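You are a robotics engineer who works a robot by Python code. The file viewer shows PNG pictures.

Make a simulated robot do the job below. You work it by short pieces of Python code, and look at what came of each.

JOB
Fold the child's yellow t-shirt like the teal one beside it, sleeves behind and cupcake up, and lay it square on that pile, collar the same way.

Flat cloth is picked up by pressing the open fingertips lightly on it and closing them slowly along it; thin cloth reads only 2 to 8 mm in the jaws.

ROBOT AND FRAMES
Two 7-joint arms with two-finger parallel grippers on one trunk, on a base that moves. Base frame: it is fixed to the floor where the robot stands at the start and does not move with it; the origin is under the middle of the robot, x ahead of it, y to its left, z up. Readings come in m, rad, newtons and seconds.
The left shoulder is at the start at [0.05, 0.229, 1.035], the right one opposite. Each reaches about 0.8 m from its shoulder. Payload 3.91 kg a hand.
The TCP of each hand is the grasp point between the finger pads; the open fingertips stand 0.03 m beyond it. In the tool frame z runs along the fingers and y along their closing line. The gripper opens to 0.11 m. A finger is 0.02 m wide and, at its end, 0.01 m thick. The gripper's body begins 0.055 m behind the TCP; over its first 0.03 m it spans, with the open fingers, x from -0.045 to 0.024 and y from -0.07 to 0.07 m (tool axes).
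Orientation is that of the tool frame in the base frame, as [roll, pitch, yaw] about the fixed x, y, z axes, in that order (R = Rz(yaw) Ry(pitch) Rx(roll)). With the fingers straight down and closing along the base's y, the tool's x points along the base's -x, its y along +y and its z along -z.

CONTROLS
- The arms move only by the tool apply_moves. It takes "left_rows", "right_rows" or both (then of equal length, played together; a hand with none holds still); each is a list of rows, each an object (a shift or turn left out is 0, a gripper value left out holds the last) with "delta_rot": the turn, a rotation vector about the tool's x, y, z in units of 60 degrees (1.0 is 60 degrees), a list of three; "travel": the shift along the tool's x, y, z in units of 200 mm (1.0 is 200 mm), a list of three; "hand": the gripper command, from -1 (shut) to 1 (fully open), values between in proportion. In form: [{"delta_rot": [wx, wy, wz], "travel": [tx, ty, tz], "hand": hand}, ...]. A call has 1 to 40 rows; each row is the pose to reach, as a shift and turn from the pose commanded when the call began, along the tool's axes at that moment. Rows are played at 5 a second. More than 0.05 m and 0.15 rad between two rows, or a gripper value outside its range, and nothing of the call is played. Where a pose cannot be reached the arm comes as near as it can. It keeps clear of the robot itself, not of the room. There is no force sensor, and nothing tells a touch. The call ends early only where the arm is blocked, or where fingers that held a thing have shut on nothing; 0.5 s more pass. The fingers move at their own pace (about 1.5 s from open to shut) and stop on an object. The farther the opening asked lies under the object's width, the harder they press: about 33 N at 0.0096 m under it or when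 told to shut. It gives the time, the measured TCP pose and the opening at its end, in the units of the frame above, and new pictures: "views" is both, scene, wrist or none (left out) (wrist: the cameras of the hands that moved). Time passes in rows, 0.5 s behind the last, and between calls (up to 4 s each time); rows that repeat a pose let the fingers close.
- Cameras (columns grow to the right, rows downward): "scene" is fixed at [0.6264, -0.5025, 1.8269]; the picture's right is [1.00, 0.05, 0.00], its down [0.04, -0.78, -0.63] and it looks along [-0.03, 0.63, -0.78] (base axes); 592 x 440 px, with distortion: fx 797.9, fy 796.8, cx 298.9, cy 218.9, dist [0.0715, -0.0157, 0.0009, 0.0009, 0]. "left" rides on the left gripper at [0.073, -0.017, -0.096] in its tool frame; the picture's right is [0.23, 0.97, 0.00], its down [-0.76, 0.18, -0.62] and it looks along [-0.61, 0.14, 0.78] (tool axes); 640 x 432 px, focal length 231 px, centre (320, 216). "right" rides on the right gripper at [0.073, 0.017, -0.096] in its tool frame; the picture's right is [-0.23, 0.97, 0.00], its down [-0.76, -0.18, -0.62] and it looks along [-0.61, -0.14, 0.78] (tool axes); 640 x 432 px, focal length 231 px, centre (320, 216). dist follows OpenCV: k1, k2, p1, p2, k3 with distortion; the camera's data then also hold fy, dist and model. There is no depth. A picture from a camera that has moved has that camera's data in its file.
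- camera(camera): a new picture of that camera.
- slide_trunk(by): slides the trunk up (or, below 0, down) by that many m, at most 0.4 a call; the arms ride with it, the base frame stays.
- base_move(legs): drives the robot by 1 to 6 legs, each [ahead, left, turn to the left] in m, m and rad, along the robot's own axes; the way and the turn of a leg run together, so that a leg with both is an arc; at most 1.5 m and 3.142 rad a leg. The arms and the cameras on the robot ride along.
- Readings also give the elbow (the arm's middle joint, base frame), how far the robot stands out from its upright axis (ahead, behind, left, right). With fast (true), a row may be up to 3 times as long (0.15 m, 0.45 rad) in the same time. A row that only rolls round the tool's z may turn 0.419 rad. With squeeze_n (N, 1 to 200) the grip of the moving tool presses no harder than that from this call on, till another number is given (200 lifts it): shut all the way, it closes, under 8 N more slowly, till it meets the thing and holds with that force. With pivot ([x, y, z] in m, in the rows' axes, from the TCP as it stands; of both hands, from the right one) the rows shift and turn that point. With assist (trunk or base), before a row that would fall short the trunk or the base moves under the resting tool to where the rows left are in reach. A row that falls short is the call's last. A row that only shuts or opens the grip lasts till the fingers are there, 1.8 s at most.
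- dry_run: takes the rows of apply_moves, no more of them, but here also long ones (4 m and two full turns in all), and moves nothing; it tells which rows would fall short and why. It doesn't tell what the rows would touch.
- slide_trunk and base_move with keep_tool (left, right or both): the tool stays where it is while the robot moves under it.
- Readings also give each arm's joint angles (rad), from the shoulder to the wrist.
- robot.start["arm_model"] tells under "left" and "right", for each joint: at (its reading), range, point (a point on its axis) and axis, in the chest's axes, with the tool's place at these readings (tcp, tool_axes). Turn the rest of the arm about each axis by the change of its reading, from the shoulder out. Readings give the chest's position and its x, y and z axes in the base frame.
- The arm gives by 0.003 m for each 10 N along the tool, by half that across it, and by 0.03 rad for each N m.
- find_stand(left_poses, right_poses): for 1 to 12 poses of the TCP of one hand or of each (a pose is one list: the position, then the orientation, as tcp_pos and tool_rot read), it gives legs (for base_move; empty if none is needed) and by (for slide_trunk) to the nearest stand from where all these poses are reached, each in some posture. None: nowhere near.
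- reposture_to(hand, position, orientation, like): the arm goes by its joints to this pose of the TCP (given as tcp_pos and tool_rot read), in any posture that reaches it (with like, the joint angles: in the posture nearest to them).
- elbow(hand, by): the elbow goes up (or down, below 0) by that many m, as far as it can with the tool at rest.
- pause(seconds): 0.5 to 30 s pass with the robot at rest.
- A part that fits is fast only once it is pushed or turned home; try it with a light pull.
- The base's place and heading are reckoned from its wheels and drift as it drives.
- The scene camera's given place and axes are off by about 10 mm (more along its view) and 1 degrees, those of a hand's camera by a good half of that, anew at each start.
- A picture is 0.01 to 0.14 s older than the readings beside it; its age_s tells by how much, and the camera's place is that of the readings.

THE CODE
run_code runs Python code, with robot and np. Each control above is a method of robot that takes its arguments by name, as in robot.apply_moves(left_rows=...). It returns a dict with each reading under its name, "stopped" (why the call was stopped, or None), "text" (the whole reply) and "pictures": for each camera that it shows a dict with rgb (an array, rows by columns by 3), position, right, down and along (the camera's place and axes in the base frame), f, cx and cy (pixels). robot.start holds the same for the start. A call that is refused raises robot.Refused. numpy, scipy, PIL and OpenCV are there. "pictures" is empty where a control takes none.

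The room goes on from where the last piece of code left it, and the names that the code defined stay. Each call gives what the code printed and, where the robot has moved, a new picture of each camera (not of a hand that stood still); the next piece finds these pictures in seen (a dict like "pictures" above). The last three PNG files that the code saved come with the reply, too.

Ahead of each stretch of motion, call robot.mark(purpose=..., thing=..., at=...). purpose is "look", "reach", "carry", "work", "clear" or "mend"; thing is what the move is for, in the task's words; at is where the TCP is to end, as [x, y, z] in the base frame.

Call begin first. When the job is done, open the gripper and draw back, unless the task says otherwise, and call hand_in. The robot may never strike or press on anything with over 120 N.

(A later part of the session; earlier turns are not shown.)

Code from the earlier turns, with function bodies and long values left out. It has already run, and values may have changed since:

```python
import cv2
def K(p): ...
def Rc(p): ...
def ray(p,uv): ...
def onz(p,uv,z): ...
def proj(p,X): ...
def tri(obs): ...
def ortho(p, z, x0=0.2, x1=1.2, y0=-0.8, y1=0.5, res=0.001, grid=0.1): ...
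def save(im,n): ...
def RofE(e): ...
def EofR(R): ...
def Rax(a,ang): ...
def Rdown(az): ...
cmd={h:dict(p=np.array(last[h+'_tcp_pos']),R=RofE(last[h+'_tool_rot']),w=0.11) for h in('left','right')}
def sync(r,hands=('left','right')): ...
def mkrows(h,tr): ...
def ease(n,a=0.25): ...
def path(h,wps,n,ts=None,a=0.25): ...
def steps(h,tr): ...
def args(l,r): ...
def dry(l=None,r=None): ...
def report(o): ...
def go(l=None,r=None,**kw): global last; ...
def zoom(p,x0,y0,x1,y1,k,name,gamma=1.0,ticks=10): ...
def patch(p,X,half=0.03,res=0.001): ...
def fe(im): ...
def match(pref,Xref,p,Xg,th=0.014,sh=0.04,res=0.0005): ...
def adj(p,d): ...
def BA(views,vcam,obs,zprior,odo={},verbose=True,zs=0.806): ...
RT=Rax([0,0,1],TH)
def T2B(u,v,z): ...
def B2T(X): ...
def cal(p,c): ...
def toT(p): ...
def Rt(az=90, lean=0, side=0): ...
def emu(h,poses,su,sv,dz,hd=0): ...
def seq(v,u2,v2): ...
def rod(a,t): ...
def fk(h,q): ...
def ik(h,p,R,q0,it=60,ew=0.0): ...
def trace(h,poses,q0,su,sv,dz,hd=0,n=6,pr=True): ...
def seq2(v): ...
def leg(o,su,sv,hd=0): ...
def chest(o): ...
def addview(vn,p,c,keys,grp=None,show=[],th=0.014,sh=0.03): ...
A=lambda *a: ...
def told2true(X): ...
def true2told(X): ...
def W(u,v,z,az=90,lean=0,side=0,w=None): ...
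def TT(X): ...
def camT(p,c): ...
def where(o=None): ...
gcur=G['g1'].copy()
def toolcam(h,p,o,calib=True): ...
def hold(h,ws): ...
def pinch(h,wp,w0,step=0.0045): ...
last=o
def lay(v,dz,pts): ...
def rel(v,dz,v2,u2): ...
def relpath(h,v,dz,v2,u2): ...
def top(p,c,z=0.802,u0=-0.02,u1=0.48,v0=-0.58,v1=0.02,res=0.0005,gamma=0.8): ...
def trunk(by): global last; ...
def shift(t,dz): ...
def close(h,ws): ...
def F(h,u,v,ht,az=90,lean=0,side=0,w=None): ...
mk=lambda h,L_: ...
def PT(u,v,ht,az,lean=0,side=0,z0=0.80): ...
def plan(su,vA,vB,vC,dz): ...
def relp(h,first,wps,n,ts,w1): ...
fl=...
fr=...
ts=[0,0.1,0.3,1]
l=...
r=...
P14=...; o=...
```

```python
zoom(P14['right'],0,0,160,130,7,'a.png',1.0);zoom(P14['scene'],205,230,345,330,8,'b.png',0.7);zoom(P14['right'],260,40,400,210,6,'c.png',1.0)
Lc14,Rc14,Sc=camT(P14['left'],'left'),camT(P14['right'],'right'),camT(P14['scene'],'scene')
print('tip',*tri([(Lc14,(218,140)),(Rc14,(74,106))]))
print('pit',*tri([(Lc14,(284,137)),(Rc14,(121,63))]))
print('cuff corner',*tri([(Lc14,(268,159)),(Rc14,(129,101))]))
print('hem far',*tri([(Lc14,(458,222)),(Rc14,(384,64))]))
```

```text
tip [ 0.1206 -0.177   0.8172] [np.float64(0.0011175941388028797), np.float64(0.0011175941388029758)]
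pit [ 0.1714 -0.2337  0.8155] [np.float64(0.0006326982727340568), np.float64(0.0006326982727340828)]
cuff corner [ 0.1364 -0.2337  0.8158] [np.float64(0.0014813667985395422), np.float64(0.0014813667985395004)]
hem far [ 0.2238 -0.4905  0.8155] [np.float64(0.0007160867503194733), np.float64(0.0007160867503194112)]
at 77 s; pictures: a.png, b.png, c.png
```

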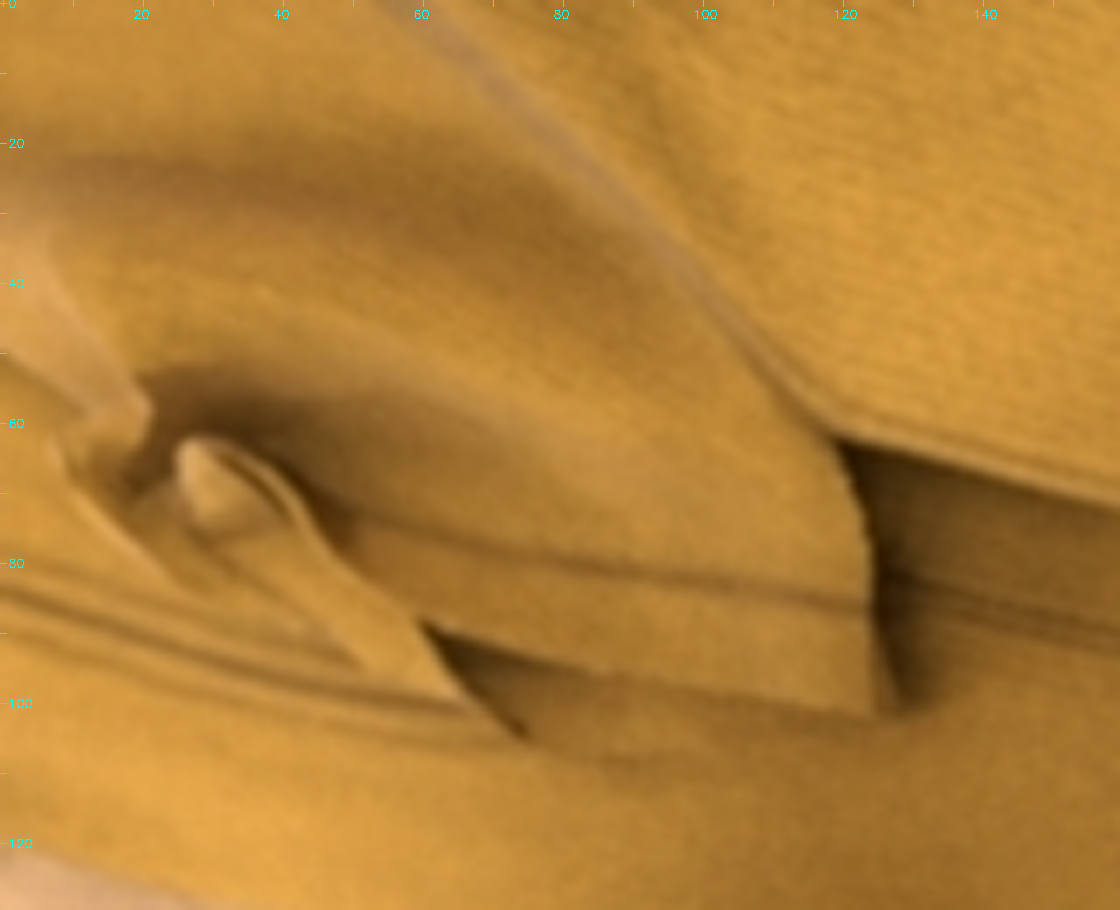

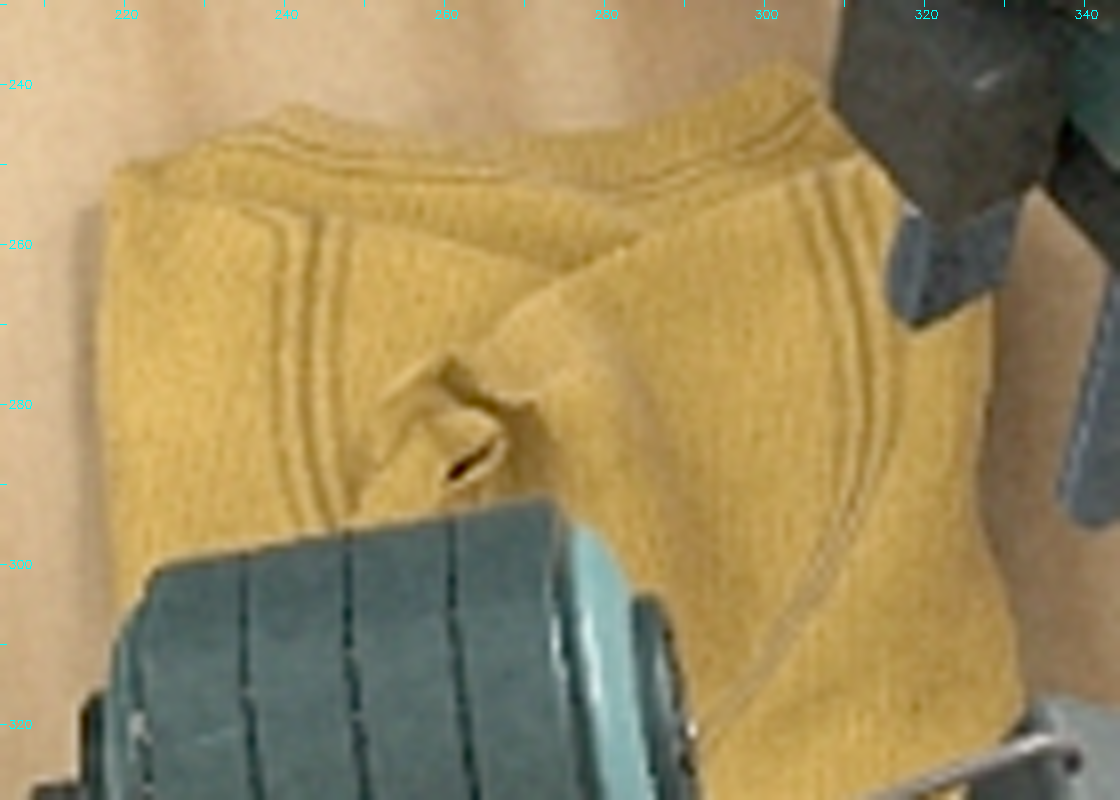

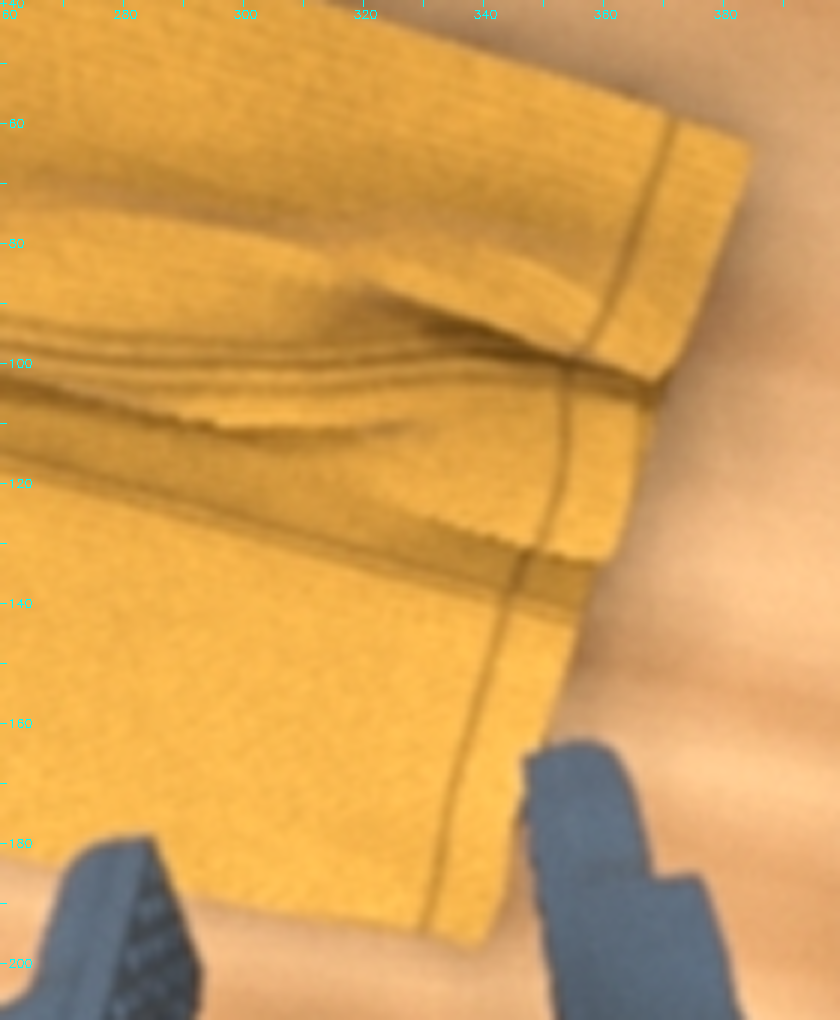

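```python
print('loop',*tri([(Lc14,(200,103)),(Rc14,(27,63)),(Sc,(264,281))]))
print('loop slit',*tri([(Lc14,(210,112)),(Rc14,(38,68)),(Sc,(263,287))]))
print('knob',*tri([(Lc14,(186,98)),(Rc14,(7,63)),(Sc,(259,275))]))
print('knob2',*tri([(Lc14,(205,99)),(Rc14,(21,58)),(Sc,(269,280))]))
print('sleeve1 seam',*tri([(Lc14,(138,73)),(Sc,(243,257))]))
print('near corner',*tri([(Lc14,(113,98)),(Sc,(219,250))]))
print('collar tip',*tri([(Lc14,(105,46)),(Sc,(241,242.5))]))
zoom(P14['left'],0,0,640,300,2,'a.png',0.8,ticks=20)
```

```text
loop [ 0.1512 -0.1479  0.8218] [np.float64(0.0017942633254457872), np.float64(0.0038750450746608657), np.float64(0.0023873284507126167)]
loop slit [ 0.1488 -0.1586  0.8225] [np.float64(0.0012863482804073944), np.float64(0.0037194970433074618), np.float64(0.0028769989508709336)]
knob [ 0.1471 -0.1351  0.8241] [np.float64(0.0011264552398815447), np.float64(0.004293269673961665), np.float64(0.003485451037550399)]
knob2 [ 0.1579 -0.1504  0.8258] [np.float64(0.0012874644357507416), np.float64(0.0008328323602362459), np.float64(0.002010251933925736)]
sleeve1 seam [ 0.1256 -0.0825  0.8042] [np.float64(0.000811544010650867), np.float64(0.0008115440106508854)]
near corner [ 0.0894 -0.0703  0.8153] [np.float64(0.0010339457838703214), np.float64(0.0010339457838702479)]
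collar tip [ 0.1268 -0.0493  0.7989] [np.float64(0.0010480703867755078), np.float64(0.0010480703867754397)]
at 77 s; pictures: a.png
```

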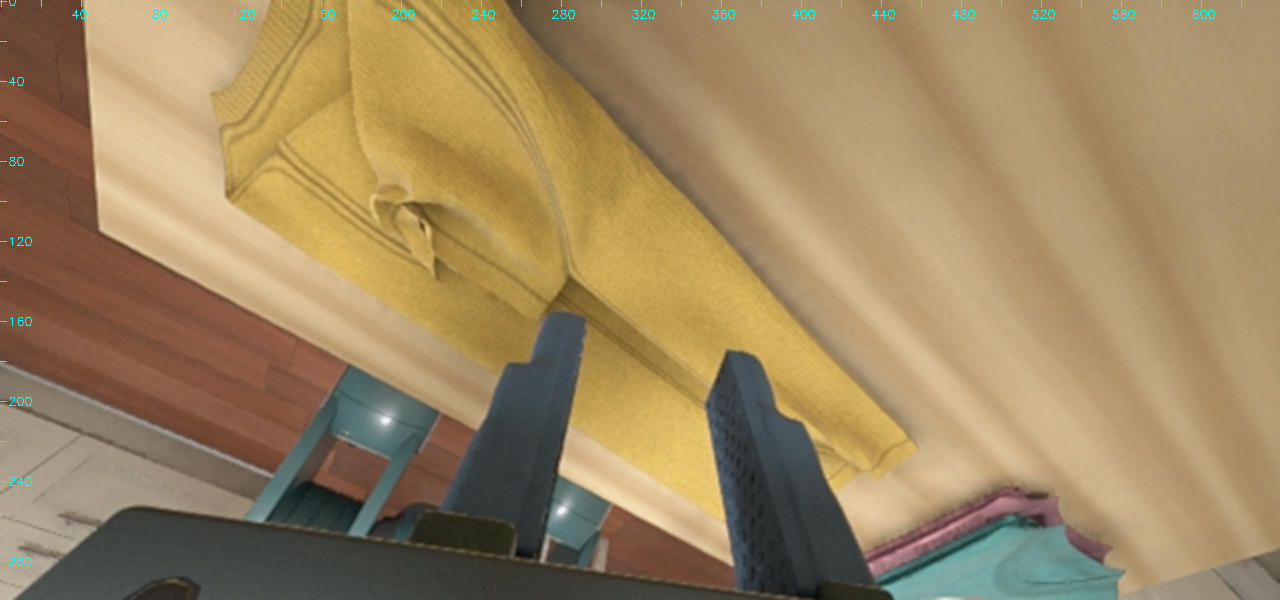

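```python
def emu2(t,du,dv,dz=0):
    d=Rax([0,0,1],-gcur[2])@RT@A(du,dv,dz);return [(p-d,R,w) for p,R,w in t]
su,sv=TT(last['chest position'])[:2]
Lp=[F('left',0.23,-0.36,0.12,0,-12),F('left',0.209,-0.461,0.04,0,-12),F('left',0.209,-0.461,0.0,0,-12),F('left',0.213,-0.39,0.11,0,-12,-6)]
Rp=[F('right',0.09,-0.50,0.12,0,12),F('right',0.081,-0.458,0.04,0,12),F('right',0.081,-0.458,0.0,0,12),F('right',0.085,-0.39,0.11,0,12,-6)]
o=robot.dry_run(**args(emu2(Lp,-0.255-su,-0.39-sv),emu2(Rp,-0.255-su,-0.39-sv)));print(o['text'])
def step(du,dv,turn=0):
    global last
    c0,A0=chest(last);d=A0.T@(Rax([0,0,1],-gcur[2])@RT@A(du,dv,0))
    o=robot.base_move(legs=[[float(d[0]),float(d[1]),turn]]);last=o;c1,A1=chest(o)
    yaw=np.arctan2(A1[1,0],A1[0,0])-np.arctan2(A0[1,0],A0[0,0]);Rz=Rax([0,0,1],yaw)
    for h in cmd:
        dp=Rz@(cmd[h]['p']-c0)+c1;cmd[h]['p']=A(dp[0],dp[1],cmd[h]['p'][2]);cmd[h]['R']=Rz@cmd[h]['R']
    report(o);print('base',TT(c1),'yaw',yaw);return o
if 'every row' in o['text']:
    robot.mark(purpose="reach",thing="yellow t-shirt's hem",at=Lp[2][0].tolist())
    step(-0.255-su,-0.39-sv);where()
```

```text
every row is in reach
stopped None clock 78.6 chest [0.2137, -0.1395, 1.1641]
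left [0.6404 0.0171 0.9783] err mm [0.8169 0.0003 0.4643] rot [ 0.0023  0.0007 -0.0011] w 0.0373 q [1.717, 0.353, -1.754, 1.573, 1.806, -1.48, -1.52] elbow [0.4712, 0.2529, 1.2042]
right [ 0.5918 -0.1907  0.9849] err mm [ 0.8643  0.0533 -0.308 ] rot [-0.0014 -0.0018  0.0032] w 0.0387 q [1.798, 0.789, -1.778, 2.281, -1.621, 1.422, 1.052] elbow [0.589, -0.494, 1.2122]
base [-0.2558 -0.3909  1.1641] yaw 0.0
left table [ 0.196  -0.3418  0.9783] cmd [ 0.1952 -0.3416  0.9778]
right table [ 0.0988 -0.5317  0.9849] cmd [ 0.0979 -0.5316  0.9852]
at 79 s; pictures: scene, right, left
```

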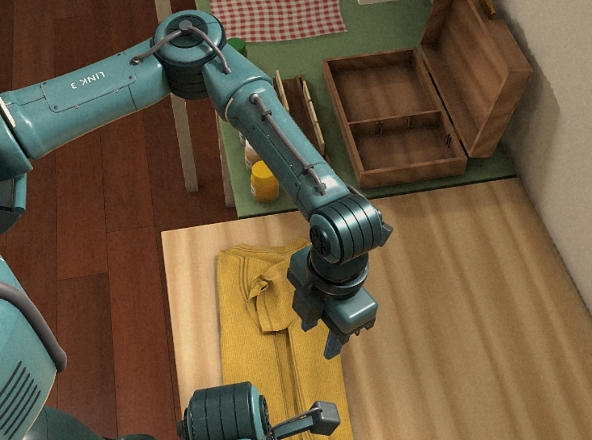

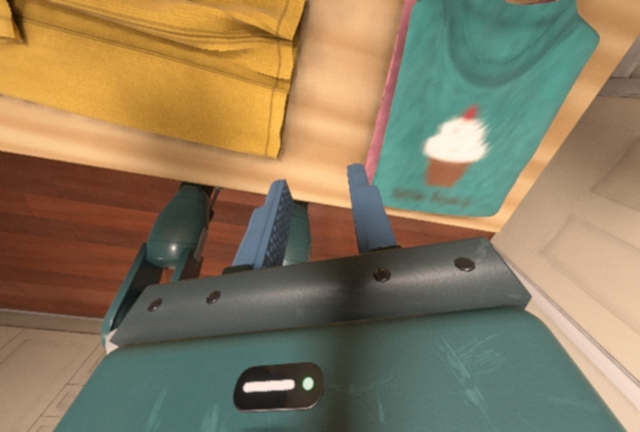

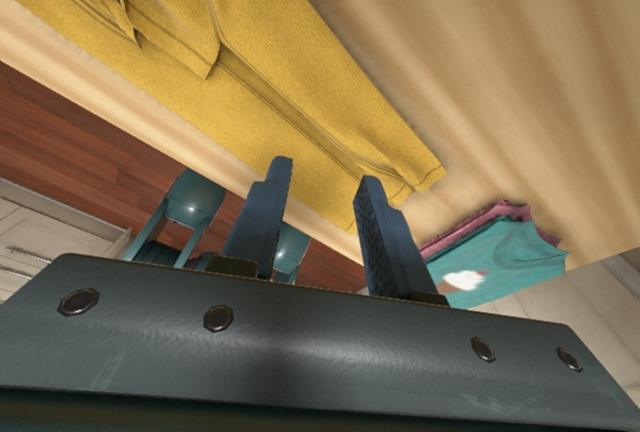

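```python
P15=dict(seen)
def boxpts(x0,x1,y0,y1,z0,z1,n=5):
    g=np.meshgrid(np.linspace(x0,x1,n),np.linspace(y0,y1,2*n),np.linspace(z0,z1,n));return np.stack([a.ravel() for a in g],1)
def cambox(sy):
    al=A(-0.61,-0.14*sy,0.78);rt=A(-0.23*sy,0.97,0);dn=np.cross(al,rt);b=boxpts(-0.014,0.014,-0.014,0.014,-0.028,0.002,3)
    return A(0.073,0.017*sy,-0.096)+b@np.array([rt,dn,al])
def handpts(h):
    sy=1 if h=='right' else -1
    th=np.linspace(0,2*np.pi,16);cyl=np.array([[0.045*np.cos(t),0.045*np.sin(t),z] for t in th for z in np.linspace(-0.15,-0.12,2)]+[[0.06*np.cos(t),0.06*np.sin(t),z] for t in th for z in np.linspace(-0.24,-0.16,4)])
    return np.vstack([boxpts(-0.024,0.024,-0.06,0.06,-0.115,-0.055),boxpts(-0.047,-0.02,-0.02,0.02,-0.105,-0.065),boxpts(-0.01,0.01,-0.035,0.035,-0.055,0.03),cambox(sy),cyl])
HP={h:handpts(h) for h in('left','right')}
from scipy.spatial import cKDTree
def clear(l,r): return np.round([cKDTree(HP['left']@a[1].T+a[0]).query(HP['right']@b[1].T+b[0])[0].min() for a,b in zip(l,r)],3)
im=cv2.resize(P15['scene']['rgb'][180:440,160:420],None,fx=4,fy=4,interpolation=cv2.INTER_CUBIC);im=(255*(im/255.)**0.7).astype(np.uint8)
for h in HP:
    X=np.array([TT(x) for x in HP[h]@cmd[h]['R'].T+cmd[h]['p']])
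    for uv in proj(Sc,X): cv2.circle(im,tuple(((uv-[160,180]+0.5)*4).astype(int)),1,(255,0,0),-1)
save(im,'a.png')
ts=[0,0.5,1]
l=path('left',[F('left',0.225,-0.425,0.10,5,-13,w=0.04),F('left',0.209,-0.461,0.04,0,-13)],12,ts=ts,a=0.35)
r=path('right',[F('right',0.078,-0.485,0.095,5,13,w=0.04),F('right',0.081,-0.458,0.04,0,13)],12,ts=ts,a=0.35)
print(clear(l,r));dry(l,r)
save(top(P15['right'],'right',0.810,-0.02,0.30,-0.82,-0.3,0.0005),'b.png')
```

```text
[0.093 0.087 0.081 0.08  0.077 0.076 0.066 0.059 0.055 0.052 0.05  0.049]
left 12 (np.float64(0.0247), 0.09)
right 12 (np.float64(0.0182), 0.088)
every row is in reach
at 79 s; pictures: scene, a.png, b.png
```

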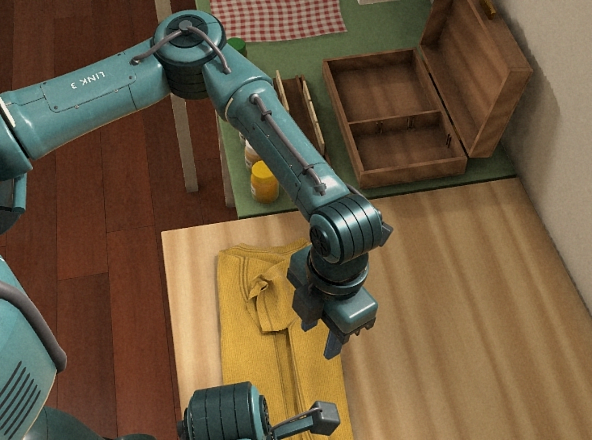

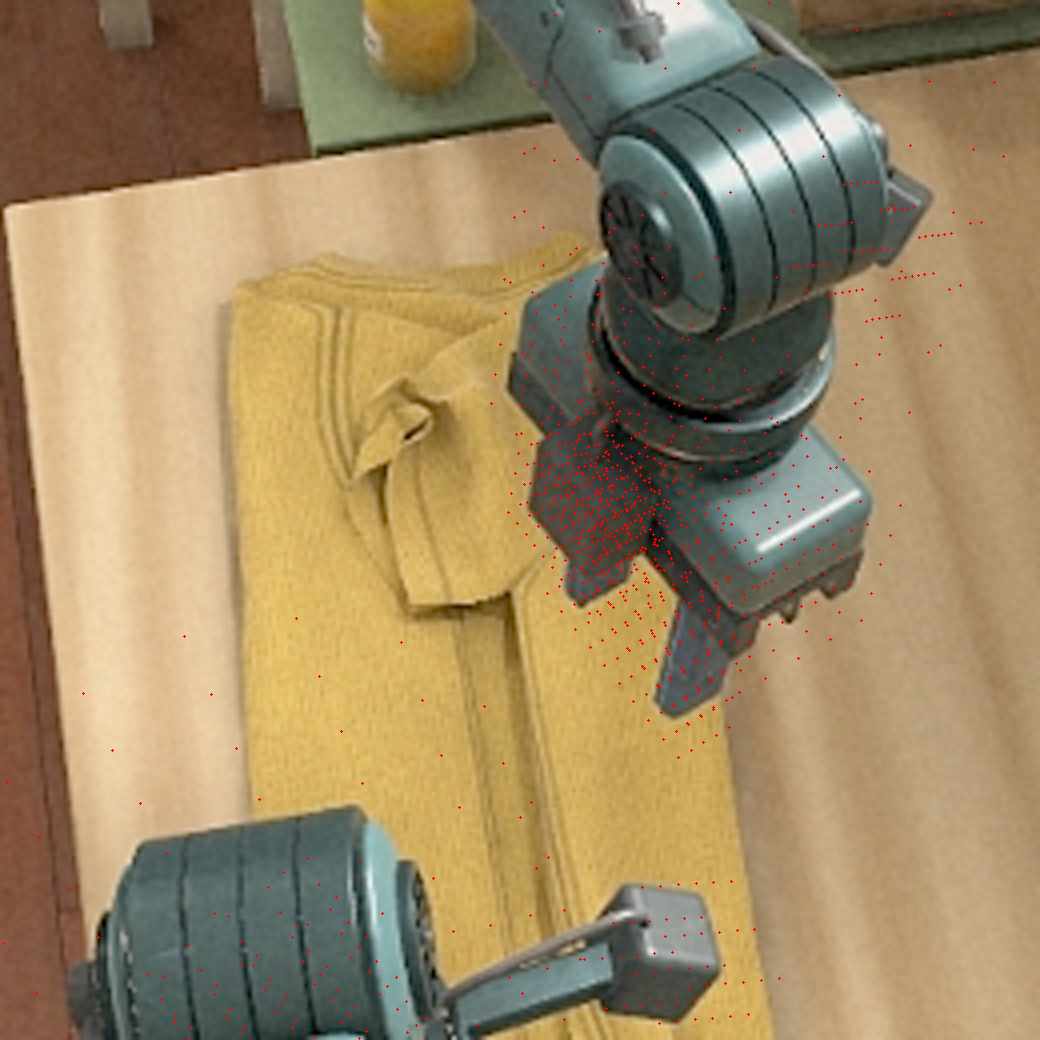

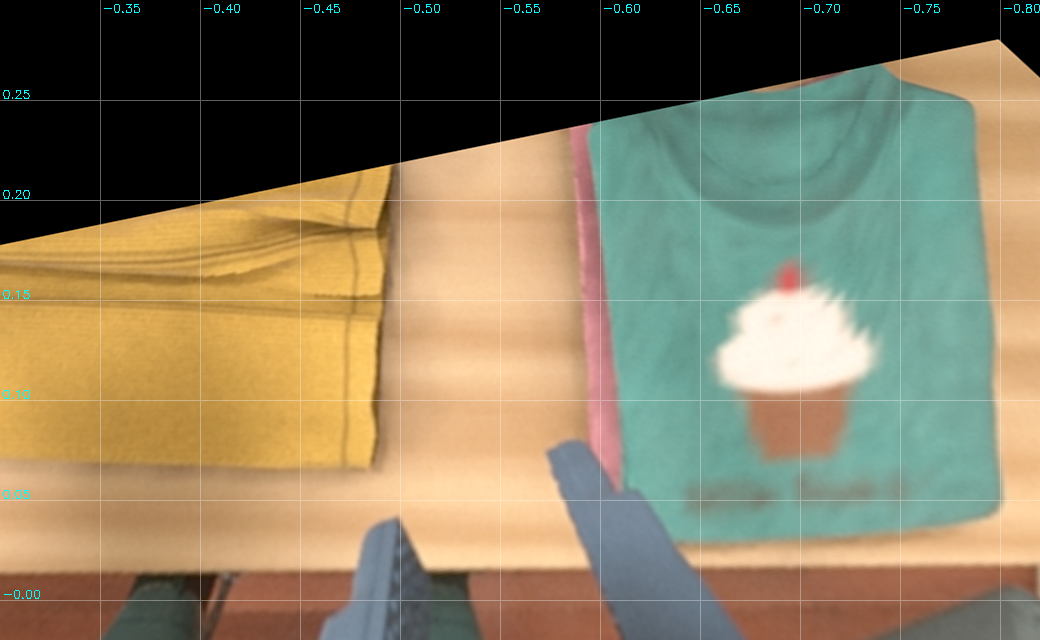

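```python
l=path('left',[F('left',0.225,-0.425,0.10,5,-12,w=0.041),F('left',0.209,-0.461,0.04,0,-11)],12,ts=ts,a=0.35)
r=path('right',[F('right',0.078,-0.485,0.095,5,12,w=0.041),F('right',0.081,-0.459,0.04,0,11)],12,ts=ts,a=0.35)
print(clear(l,r))
o=go(l,r,views='both');where();P16=o['pictures']
save(top(P16['right'],'right',0.812,0.0,0.25,-0.58,-0.33,0.0003),'a.png')
save(top(P16['left'],'left',0.806,0.03,0.28,-0.58,-0.33,0.0003),'b.png')
```

```text
[0.093 0.086 0.08  0.078 0.074 0.071 0.06  0.052 0.046 0.043 0.04  0.039]
stopped None clock 81.3 chest [0.2137, -0.1396, 1.163]
left [ 0.688  -0.094   0.8674] err mm [ 0.7294  0.1174 -0.0488] rot [ 0.0058 -0.0006  0.0035] w 0.0403 q [1.454, -0.106, -1.787, 0.97, 1.756, -1.433, -2.084] elbow [0.514, 0.1179, 1.1231]
right [ 0.5519 -0.1258  0.8743] err mm [ 0.4489 -0.013  -0.6488] rot [-0.0001 -0.0021  0.0055] w 0.0417 q [1.524, 0.48, -1.911, 2.21, -2.021, 1.353, 1.813] elbow [0.623, -0.4029, 1.143]
left table [ 0.2155 -0.4611  0.8674] cmd [ 0.2147 -0.461   0.8674]
right table [ 0.0757 -0.4591  0.8743] cmd [ 0.0753 -0.459   0.8749]
at 81 s; pictures: scene, right, left, a.png, b.png
```

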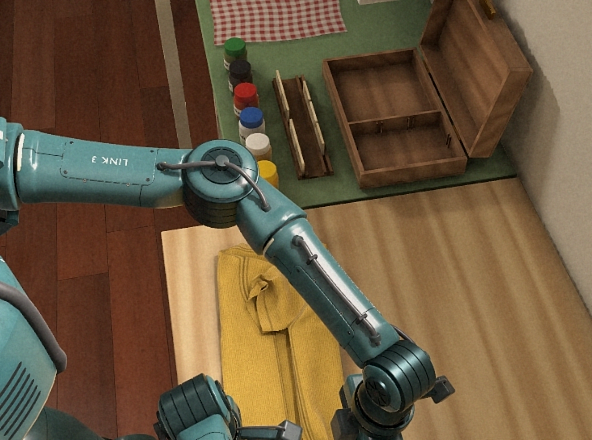

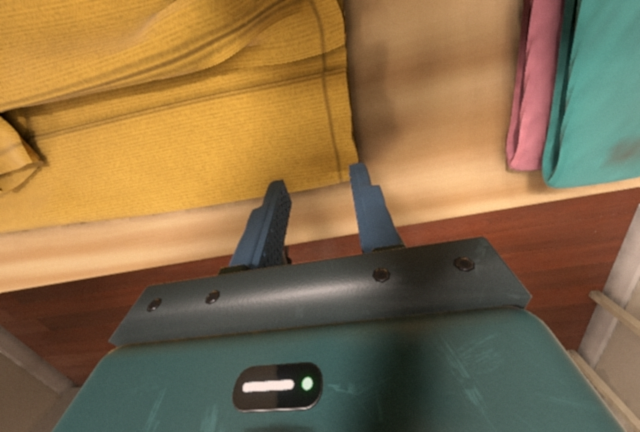

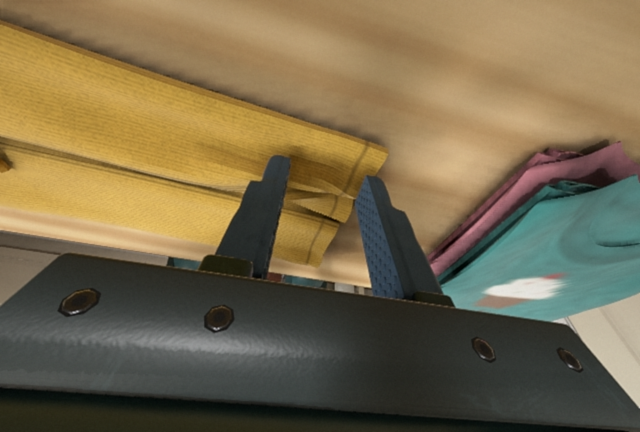

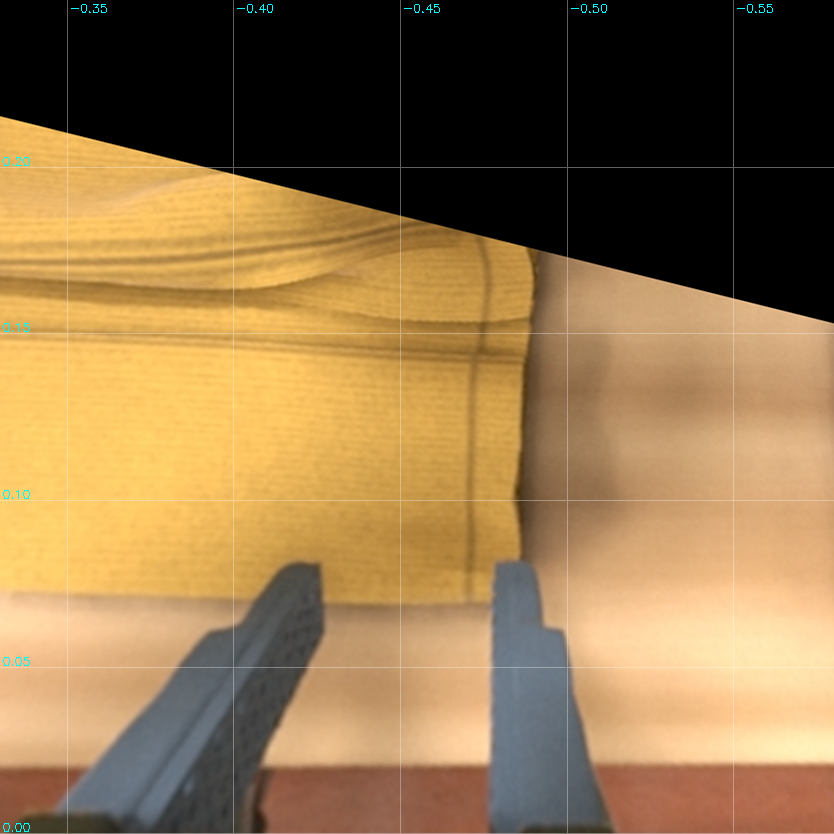

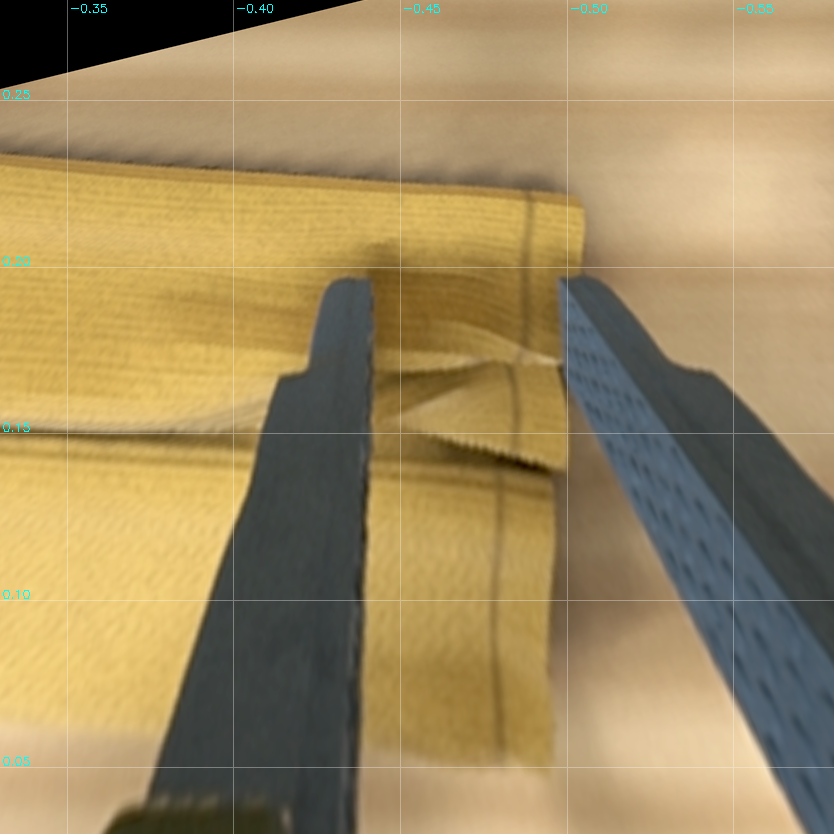

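```python
gl=F('left',0.207,-0.4705,0.002,0,-11);gr=F('right',0.084,-0.459,0.002,0,11)
l=path('left',[F('left',0.207,-0.469,0.02,0,-11),gl],7,a=0.4);r=path('right',[F('right',0.084,-0.459,0.02,0,11),gr],7,a=0.4);print(clear(l,r))
robot.mark(purpose="reach",thing="yellow t-shirt's hem",at=gl[0].tolist())
o=go(l,r,views='wrist');where();P17=o['pictures']
lag=[o[h+'_tcp_pos'][2]-cmd[h]['p'][2] for h in('left','right')];print(lag)
```

```text
[0.038 0.037 0.035 0.035 0.035 0.035 0.035]
stopped None clock 83.6 chest [0.2133, -0.1394, 1.163]
left [ 0.6881 -0.1035  0.8315] err mm [0.4807 0.3194 2.0512] rot [ 0.0058 -0.0006 -0.0035] w 0.0401 q [1.375, -0.162, -1.803, 0.871, 1.716, -1.396, -2.126] elbow [0.511, 0.1, 1.0999]
right [ 0.5549 -0.1256  0.8368] err mm [ 0.5373 -0.5361 -0.1488] rot [-0.0005 -0.0043  0.0053] w 0.0416 q [1.445, 0.468, -1.962, 2.147, -2.121, 1.309, 1.808] elbow [0.621, -0.4001, 1.1199]
left table [ 0.2133 -0.4703  0.8315] cmd [ 0.2127 -0.4705  0.8294]
right table [ 0.0787 -0.4596  0.8368] cmd [ 0.0783 -0.459   0.8369]
[np.float64(0.0020511844965701576), np.float64(-0.00014881550342993322)]
at 84 s; pictures: scene, right, left
```

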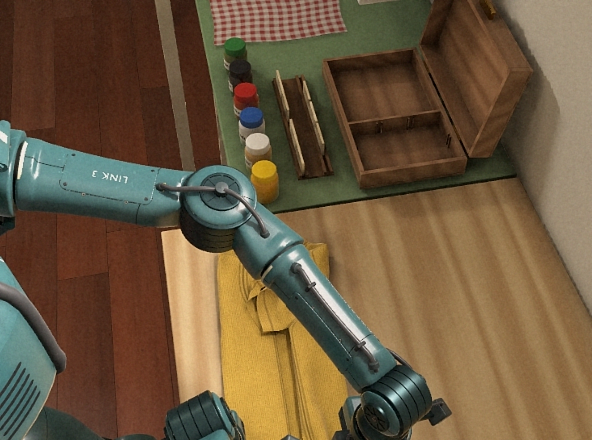

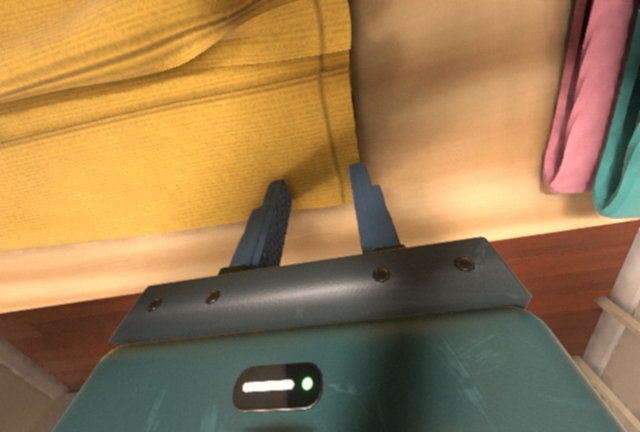

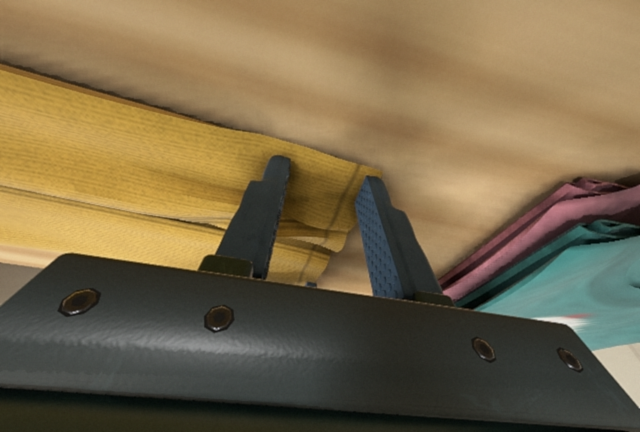

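```python
gl=F('left',0.207,-0.4705,0.001,0,-11);gr=F('right',0.084,-0.456,-0.003,0,11)
o=go(path('left',[gl],2),path('right',[gr],2))
lag=[o[h+'_tcp_pos'][2]-cmd[h]['p'][2] for h in('left','right')];print(lag)
if min(lag)>0.0018 and max(lag)<0.006:
    ws=[0.035,0.029,0.023,0.017,0.0]
    o=go(close('left',ws),close('right',ws),views='wrist');P18=o['pictures']
    zoom(P18['left'],240,110,400,280,5,'b.png',0.6);zoom(P18['right'],240,110,400,260,5,'c.png',0.6)
```

```text
stopped None clock 85.0 chest [0.2129, -0.1393, 1.1643]
left [ 0.6881 -0.1036  0.8312] err mm [0.4807 0.2194 2.7512] rot [ 0.0058 -0.0006 -0.0035] w 0.0401 q [1.372, -0.166, -1.805, 0.862, 1.714, -1.395, -2.129] elbow [0.5101, 0.0989, 1.0998]
right [ 0.5541 -0.1218  0.8352] err mm [0.4604 0.3524 3.2512] rot [-0.005  -0.0064  0.0053] w 0.0389 q [1.449, 0.445, -1.974, 2.131, -2.119, 1.302, 1.82] elbow [0.6221, -0.3939, 1.1219]
[np.float64(0.0027511844965700805), np.float64(0.0032511844965701364)]
stopped None clock 92.2 chest [0.2128, -0.1395, 1.1643]
left [ 0.688  -0.1036  0.8313] err mm [0.3807 0.2194 2.8512] rot [ 0.0025 -0.0035  0.0013] w 0.0065 q [1.372, -0.161, -1.801, 0.869, 1.712, -1.391, -2.124] elbow [0.5101, 0.1, 1.1]
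right [ 0.5543 -0.1219  0.8353] err mm [0.6604 0.2524 3.3512] rot [-0.0008 -0.0115 -0.0011] w 0.0058 q [1.447, 0.447, -1.974, 2.133, -2.128, 1.304, 1.829] elbow [0.622, -0.3938, 1.121]
at 92 s; pictures: scene, right, left, b.png, c.png
```

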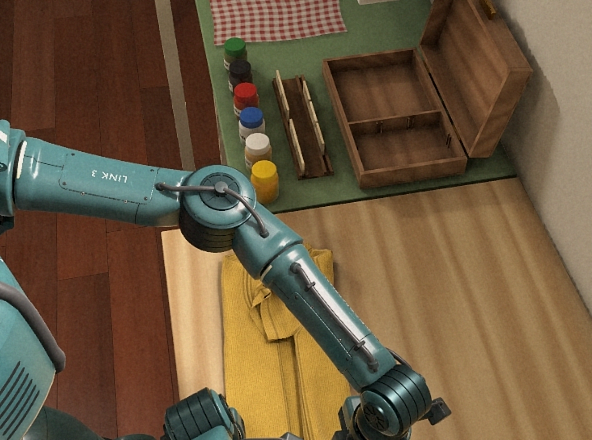

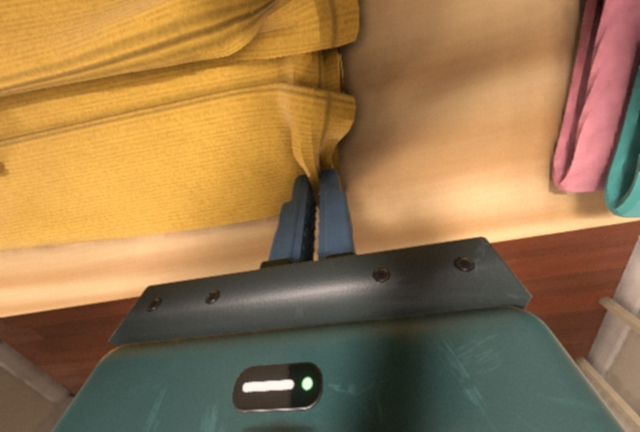

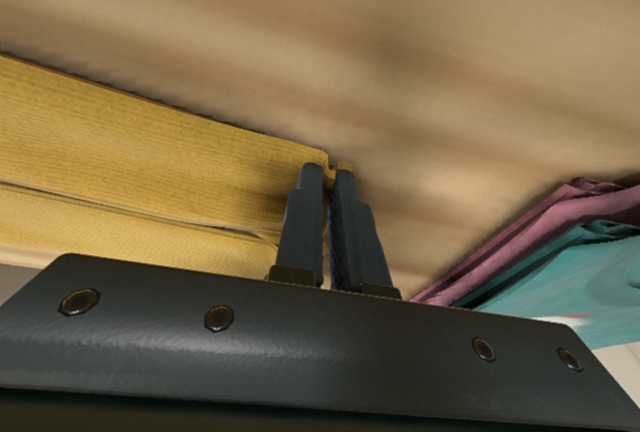

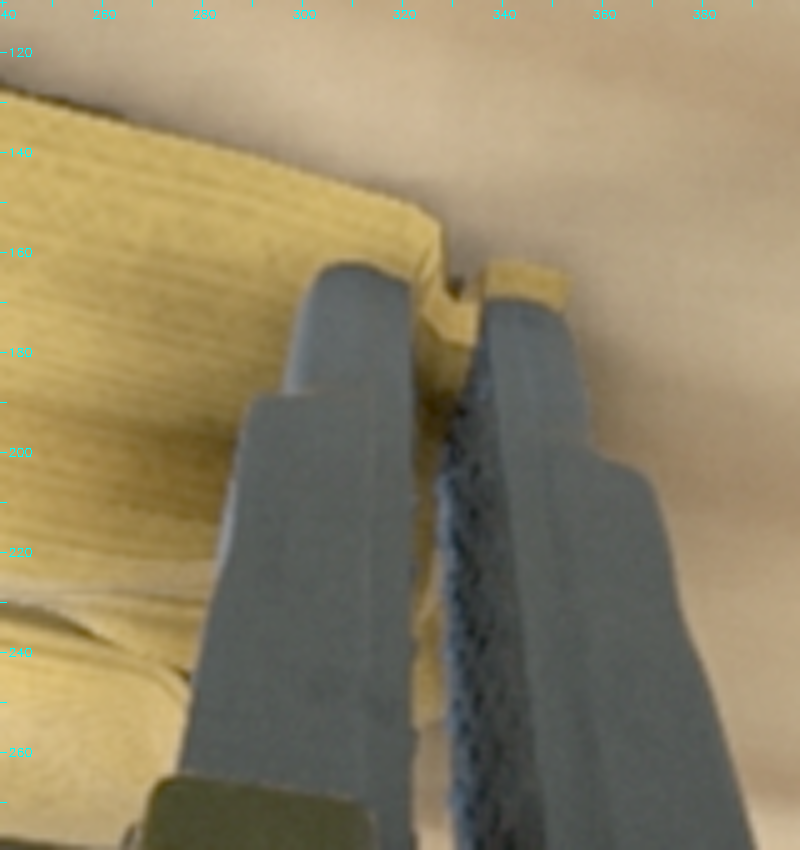

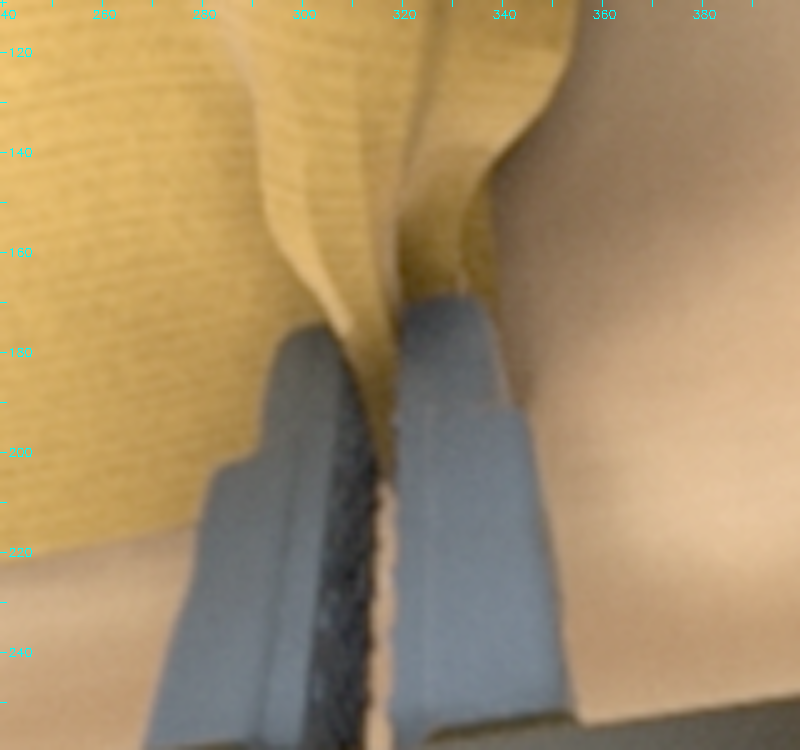

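```python
GL=A(0.207,-0.4705);GR=A(0.084,-0.456)
def pair(dv,ht,side=0,du=None,w=None,spread=0):
    du=0.07*dv if du is None else du
    return F('left',GL[0]+du+spread,GL[1]+dv,ht,0,-11,side,w),F('right',GR[0]+du-spread,GR[1]+dv,ht,0,11,side,w)
wp=[pair(0.006,0.022),pair(0.04,0.07,-3),pair(0.09,0.115,-8,spread=0.001)]
l=path('left',[w[0] for w in wp],12,a=0.3);r=path('right',[w[1] for w in wp],12,a=0.3);print(clear(l,r).min())
o=dry(l,r)
if 'every row' in o['text']:
    robot.mark(purpose="work",thing="yellow t-shirt's hem",at=pair(0.341,0.025)[0][0].tolist())
    o=go(l,r,views='both');where();P19=o['pictures']
    save(top(P19['scene'],'scene',0.804,-0.02,0.36),'a.png')
```

```text
0.033
left 12 (np.float64(0.0176), 0.022)
right 12 (np.float64(0.0182), 0.022)
every row is in reach
stopped None clock 95.0 chest [0.2139, -0.1395, 1.1638]
left [ 0.6723 -0.0115  0.9424] err mm [ 0.276  -0.7645  0.2378] rot [0.004  0.0028 0.0027] w 0.0064 q [1.569, 0.265, -1.688, 1.346, 1.833, -1.433, -2.105] elbow [0.4871, 0.229, 1.1611]
right [ 0.5363 -0.0302  0.9489] err mm [ 0.1968 -0.6494 -0.7622] rot [ 0.0022 -0.0055  0.0036] w 0.0056 q [1.646, 0.091, -1.731, 1.932, -1.709, 1.587, 1.833] elbow [0.62, -0.2821, 1.1839]
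left table [ 0.2201 -0.3772  0.9424] cmd [ 0.22   -0.3764  0.9422]
right table [ 0.0836 -0.3626  0.9489] cmd [ 0.0836 -0.3619  0.9497]
at 95 s; pictures: scene, right, left, a.png
```

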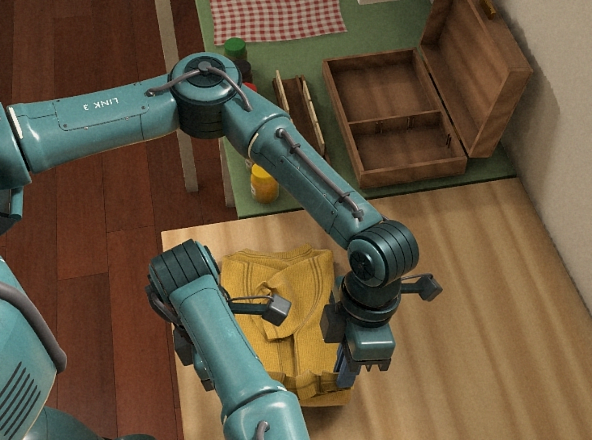

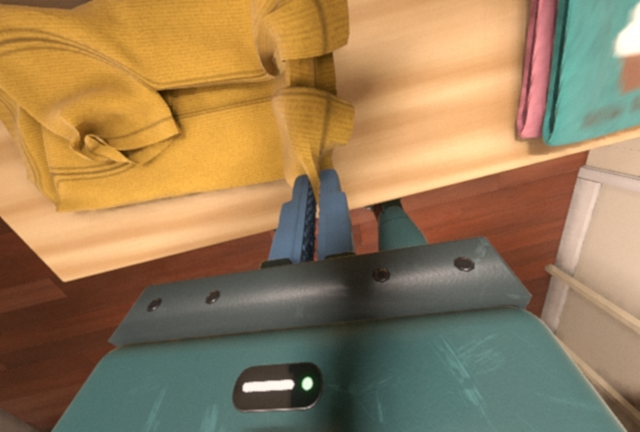

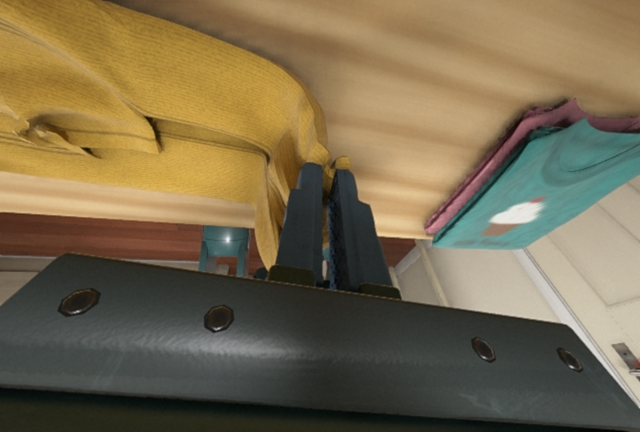

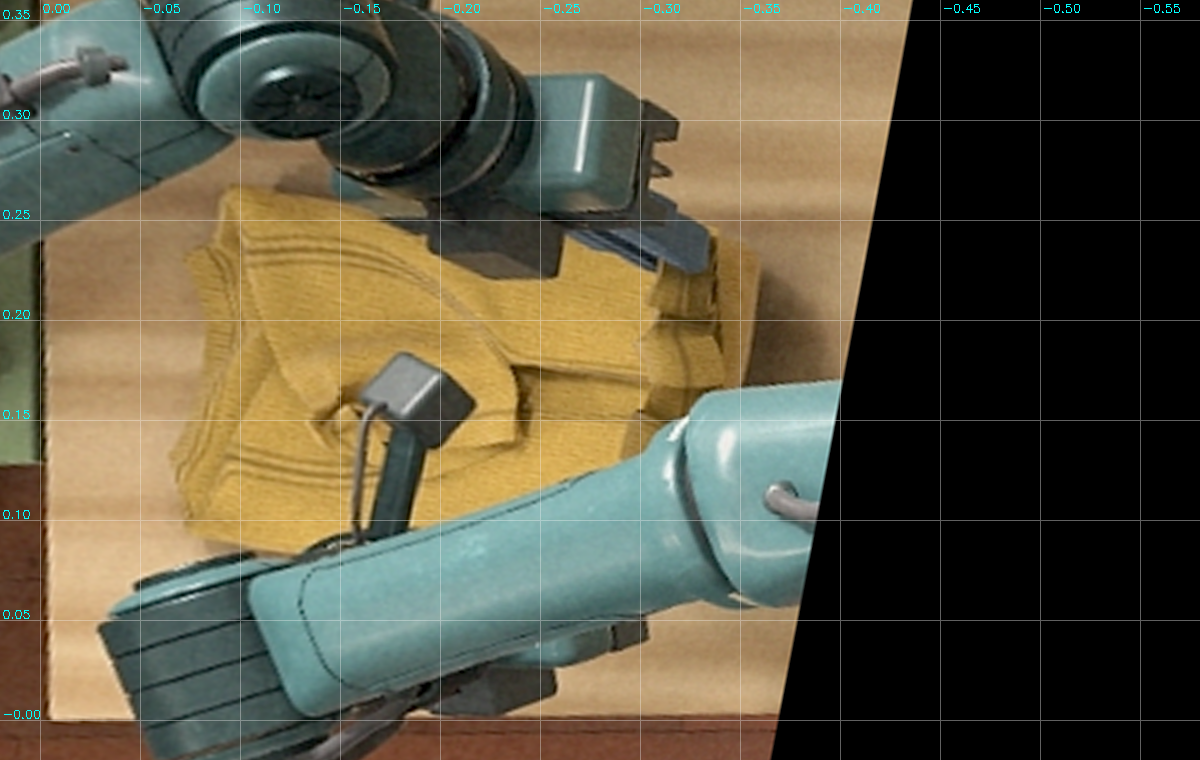

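```python
step(0.015,0.18);where()
```

```text
stopped None clock 97.1 chest [0.1849, 0.044, 1.1641]
left [0.6437 0.1738 0.9422] err mm [0.9676 0.0026 0.0378] rot [0.0021 0.0024 0.0019] w 0.0064 q [1.569, 0.265, -1.688, 1.346, 1.833, -1.435, -2.107] elbow [0.457, 0.4131, 1.161]
right [0.5072 0.1541 0.9488] err mm [ 0.3456 -0.5758 -0.8622] rot [ 0.0003 -0.0061  0.003 ] w 0.0056 q [1.646, 0.089, -1.733, 1.932, -1.709, 1.585, 1.833] elbow [0.5919, -0.0979, 1.184]
base [-0.2395 -0.2059  1.1641] yaw 0.002255415637526681
left table [ 0.237  -0.1905  0.9422] cmd [ 0.2361 -0.1902  0.9422]
right table [ 0.0998 -0.1767  0.9488] cmd [ 0.0996 -0.1761  0.9497]
at 97 s; pictures: scene, right, left
```

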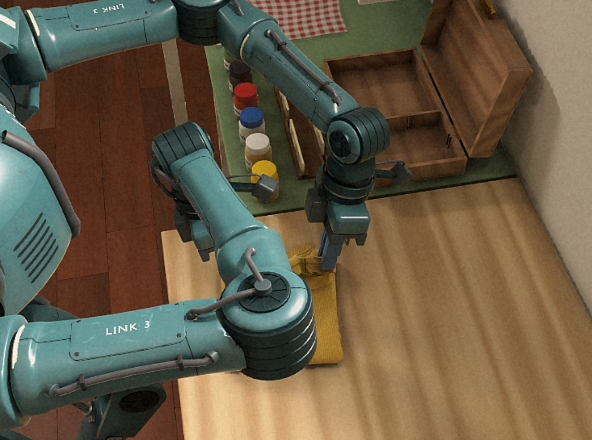

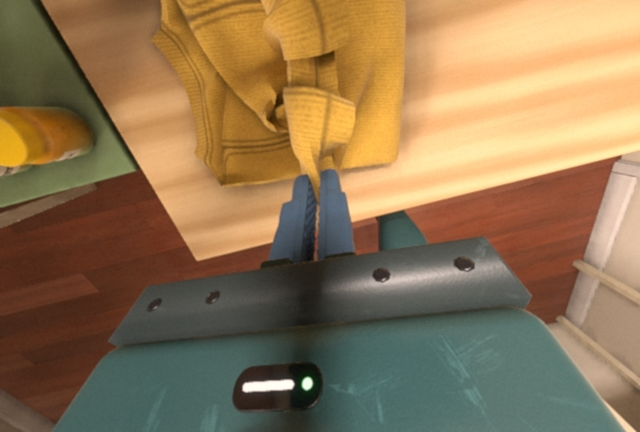

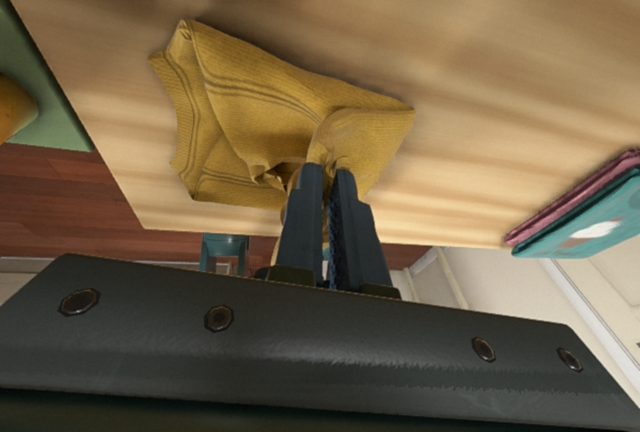

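```python
P20=dict(seen)
Lc,Rc2,Sc=camT(P20['left'],'left'),camT(P20['right'],'right'),camT(P20['scene'],'scene')
print('table corner R',onz(Rc2,(196,260),0.8045),'L',onz(Lc,(141,229),0.7965))
print('near collar tip',onz(Rc2,(196,153),0.807),onz(Lc,(170,163),0.799),' far',onz(Rc2,(152,38),0.807),onz(Lc,(148,58),0.799))
print('fold near',onz(Rc2,(397,162),0.815),'far',onz(Lc,(415,110),0.806),onz(Sc,(343,363),0.806),onz(Sc,(305,366),0.806))
save(top(P20['right'],'right',0.810,-0.02,0.34,-0.38,0.04,0.0005),'a.png')
save(top(P20['left'],'left',0.802,-0.02,0.34,-0.38,0.04,0.0005),'b.png')
```

```text
table corner R [ 0.0088 -0.0018  0.8045] L [-0.005   0.006   0.7965]
near collar tip [ 0.1341 -0.0634  0.807 ] [ 0.1294 -0.0622  0.799 ]  far [ 0.2313 -0.0712  0.807 ] [ 0.2315 -0.0699  0.799 ]
fold near [ 0.0751 -0.2682  0.815 ] far [ 0.2386 -0.2968  0.806 ] [ 0.2402 -0.2977  0.806 ] [ 0.1853 -0.2924  0.806 ]
at 97 s; pictures: a.png, b.png
```

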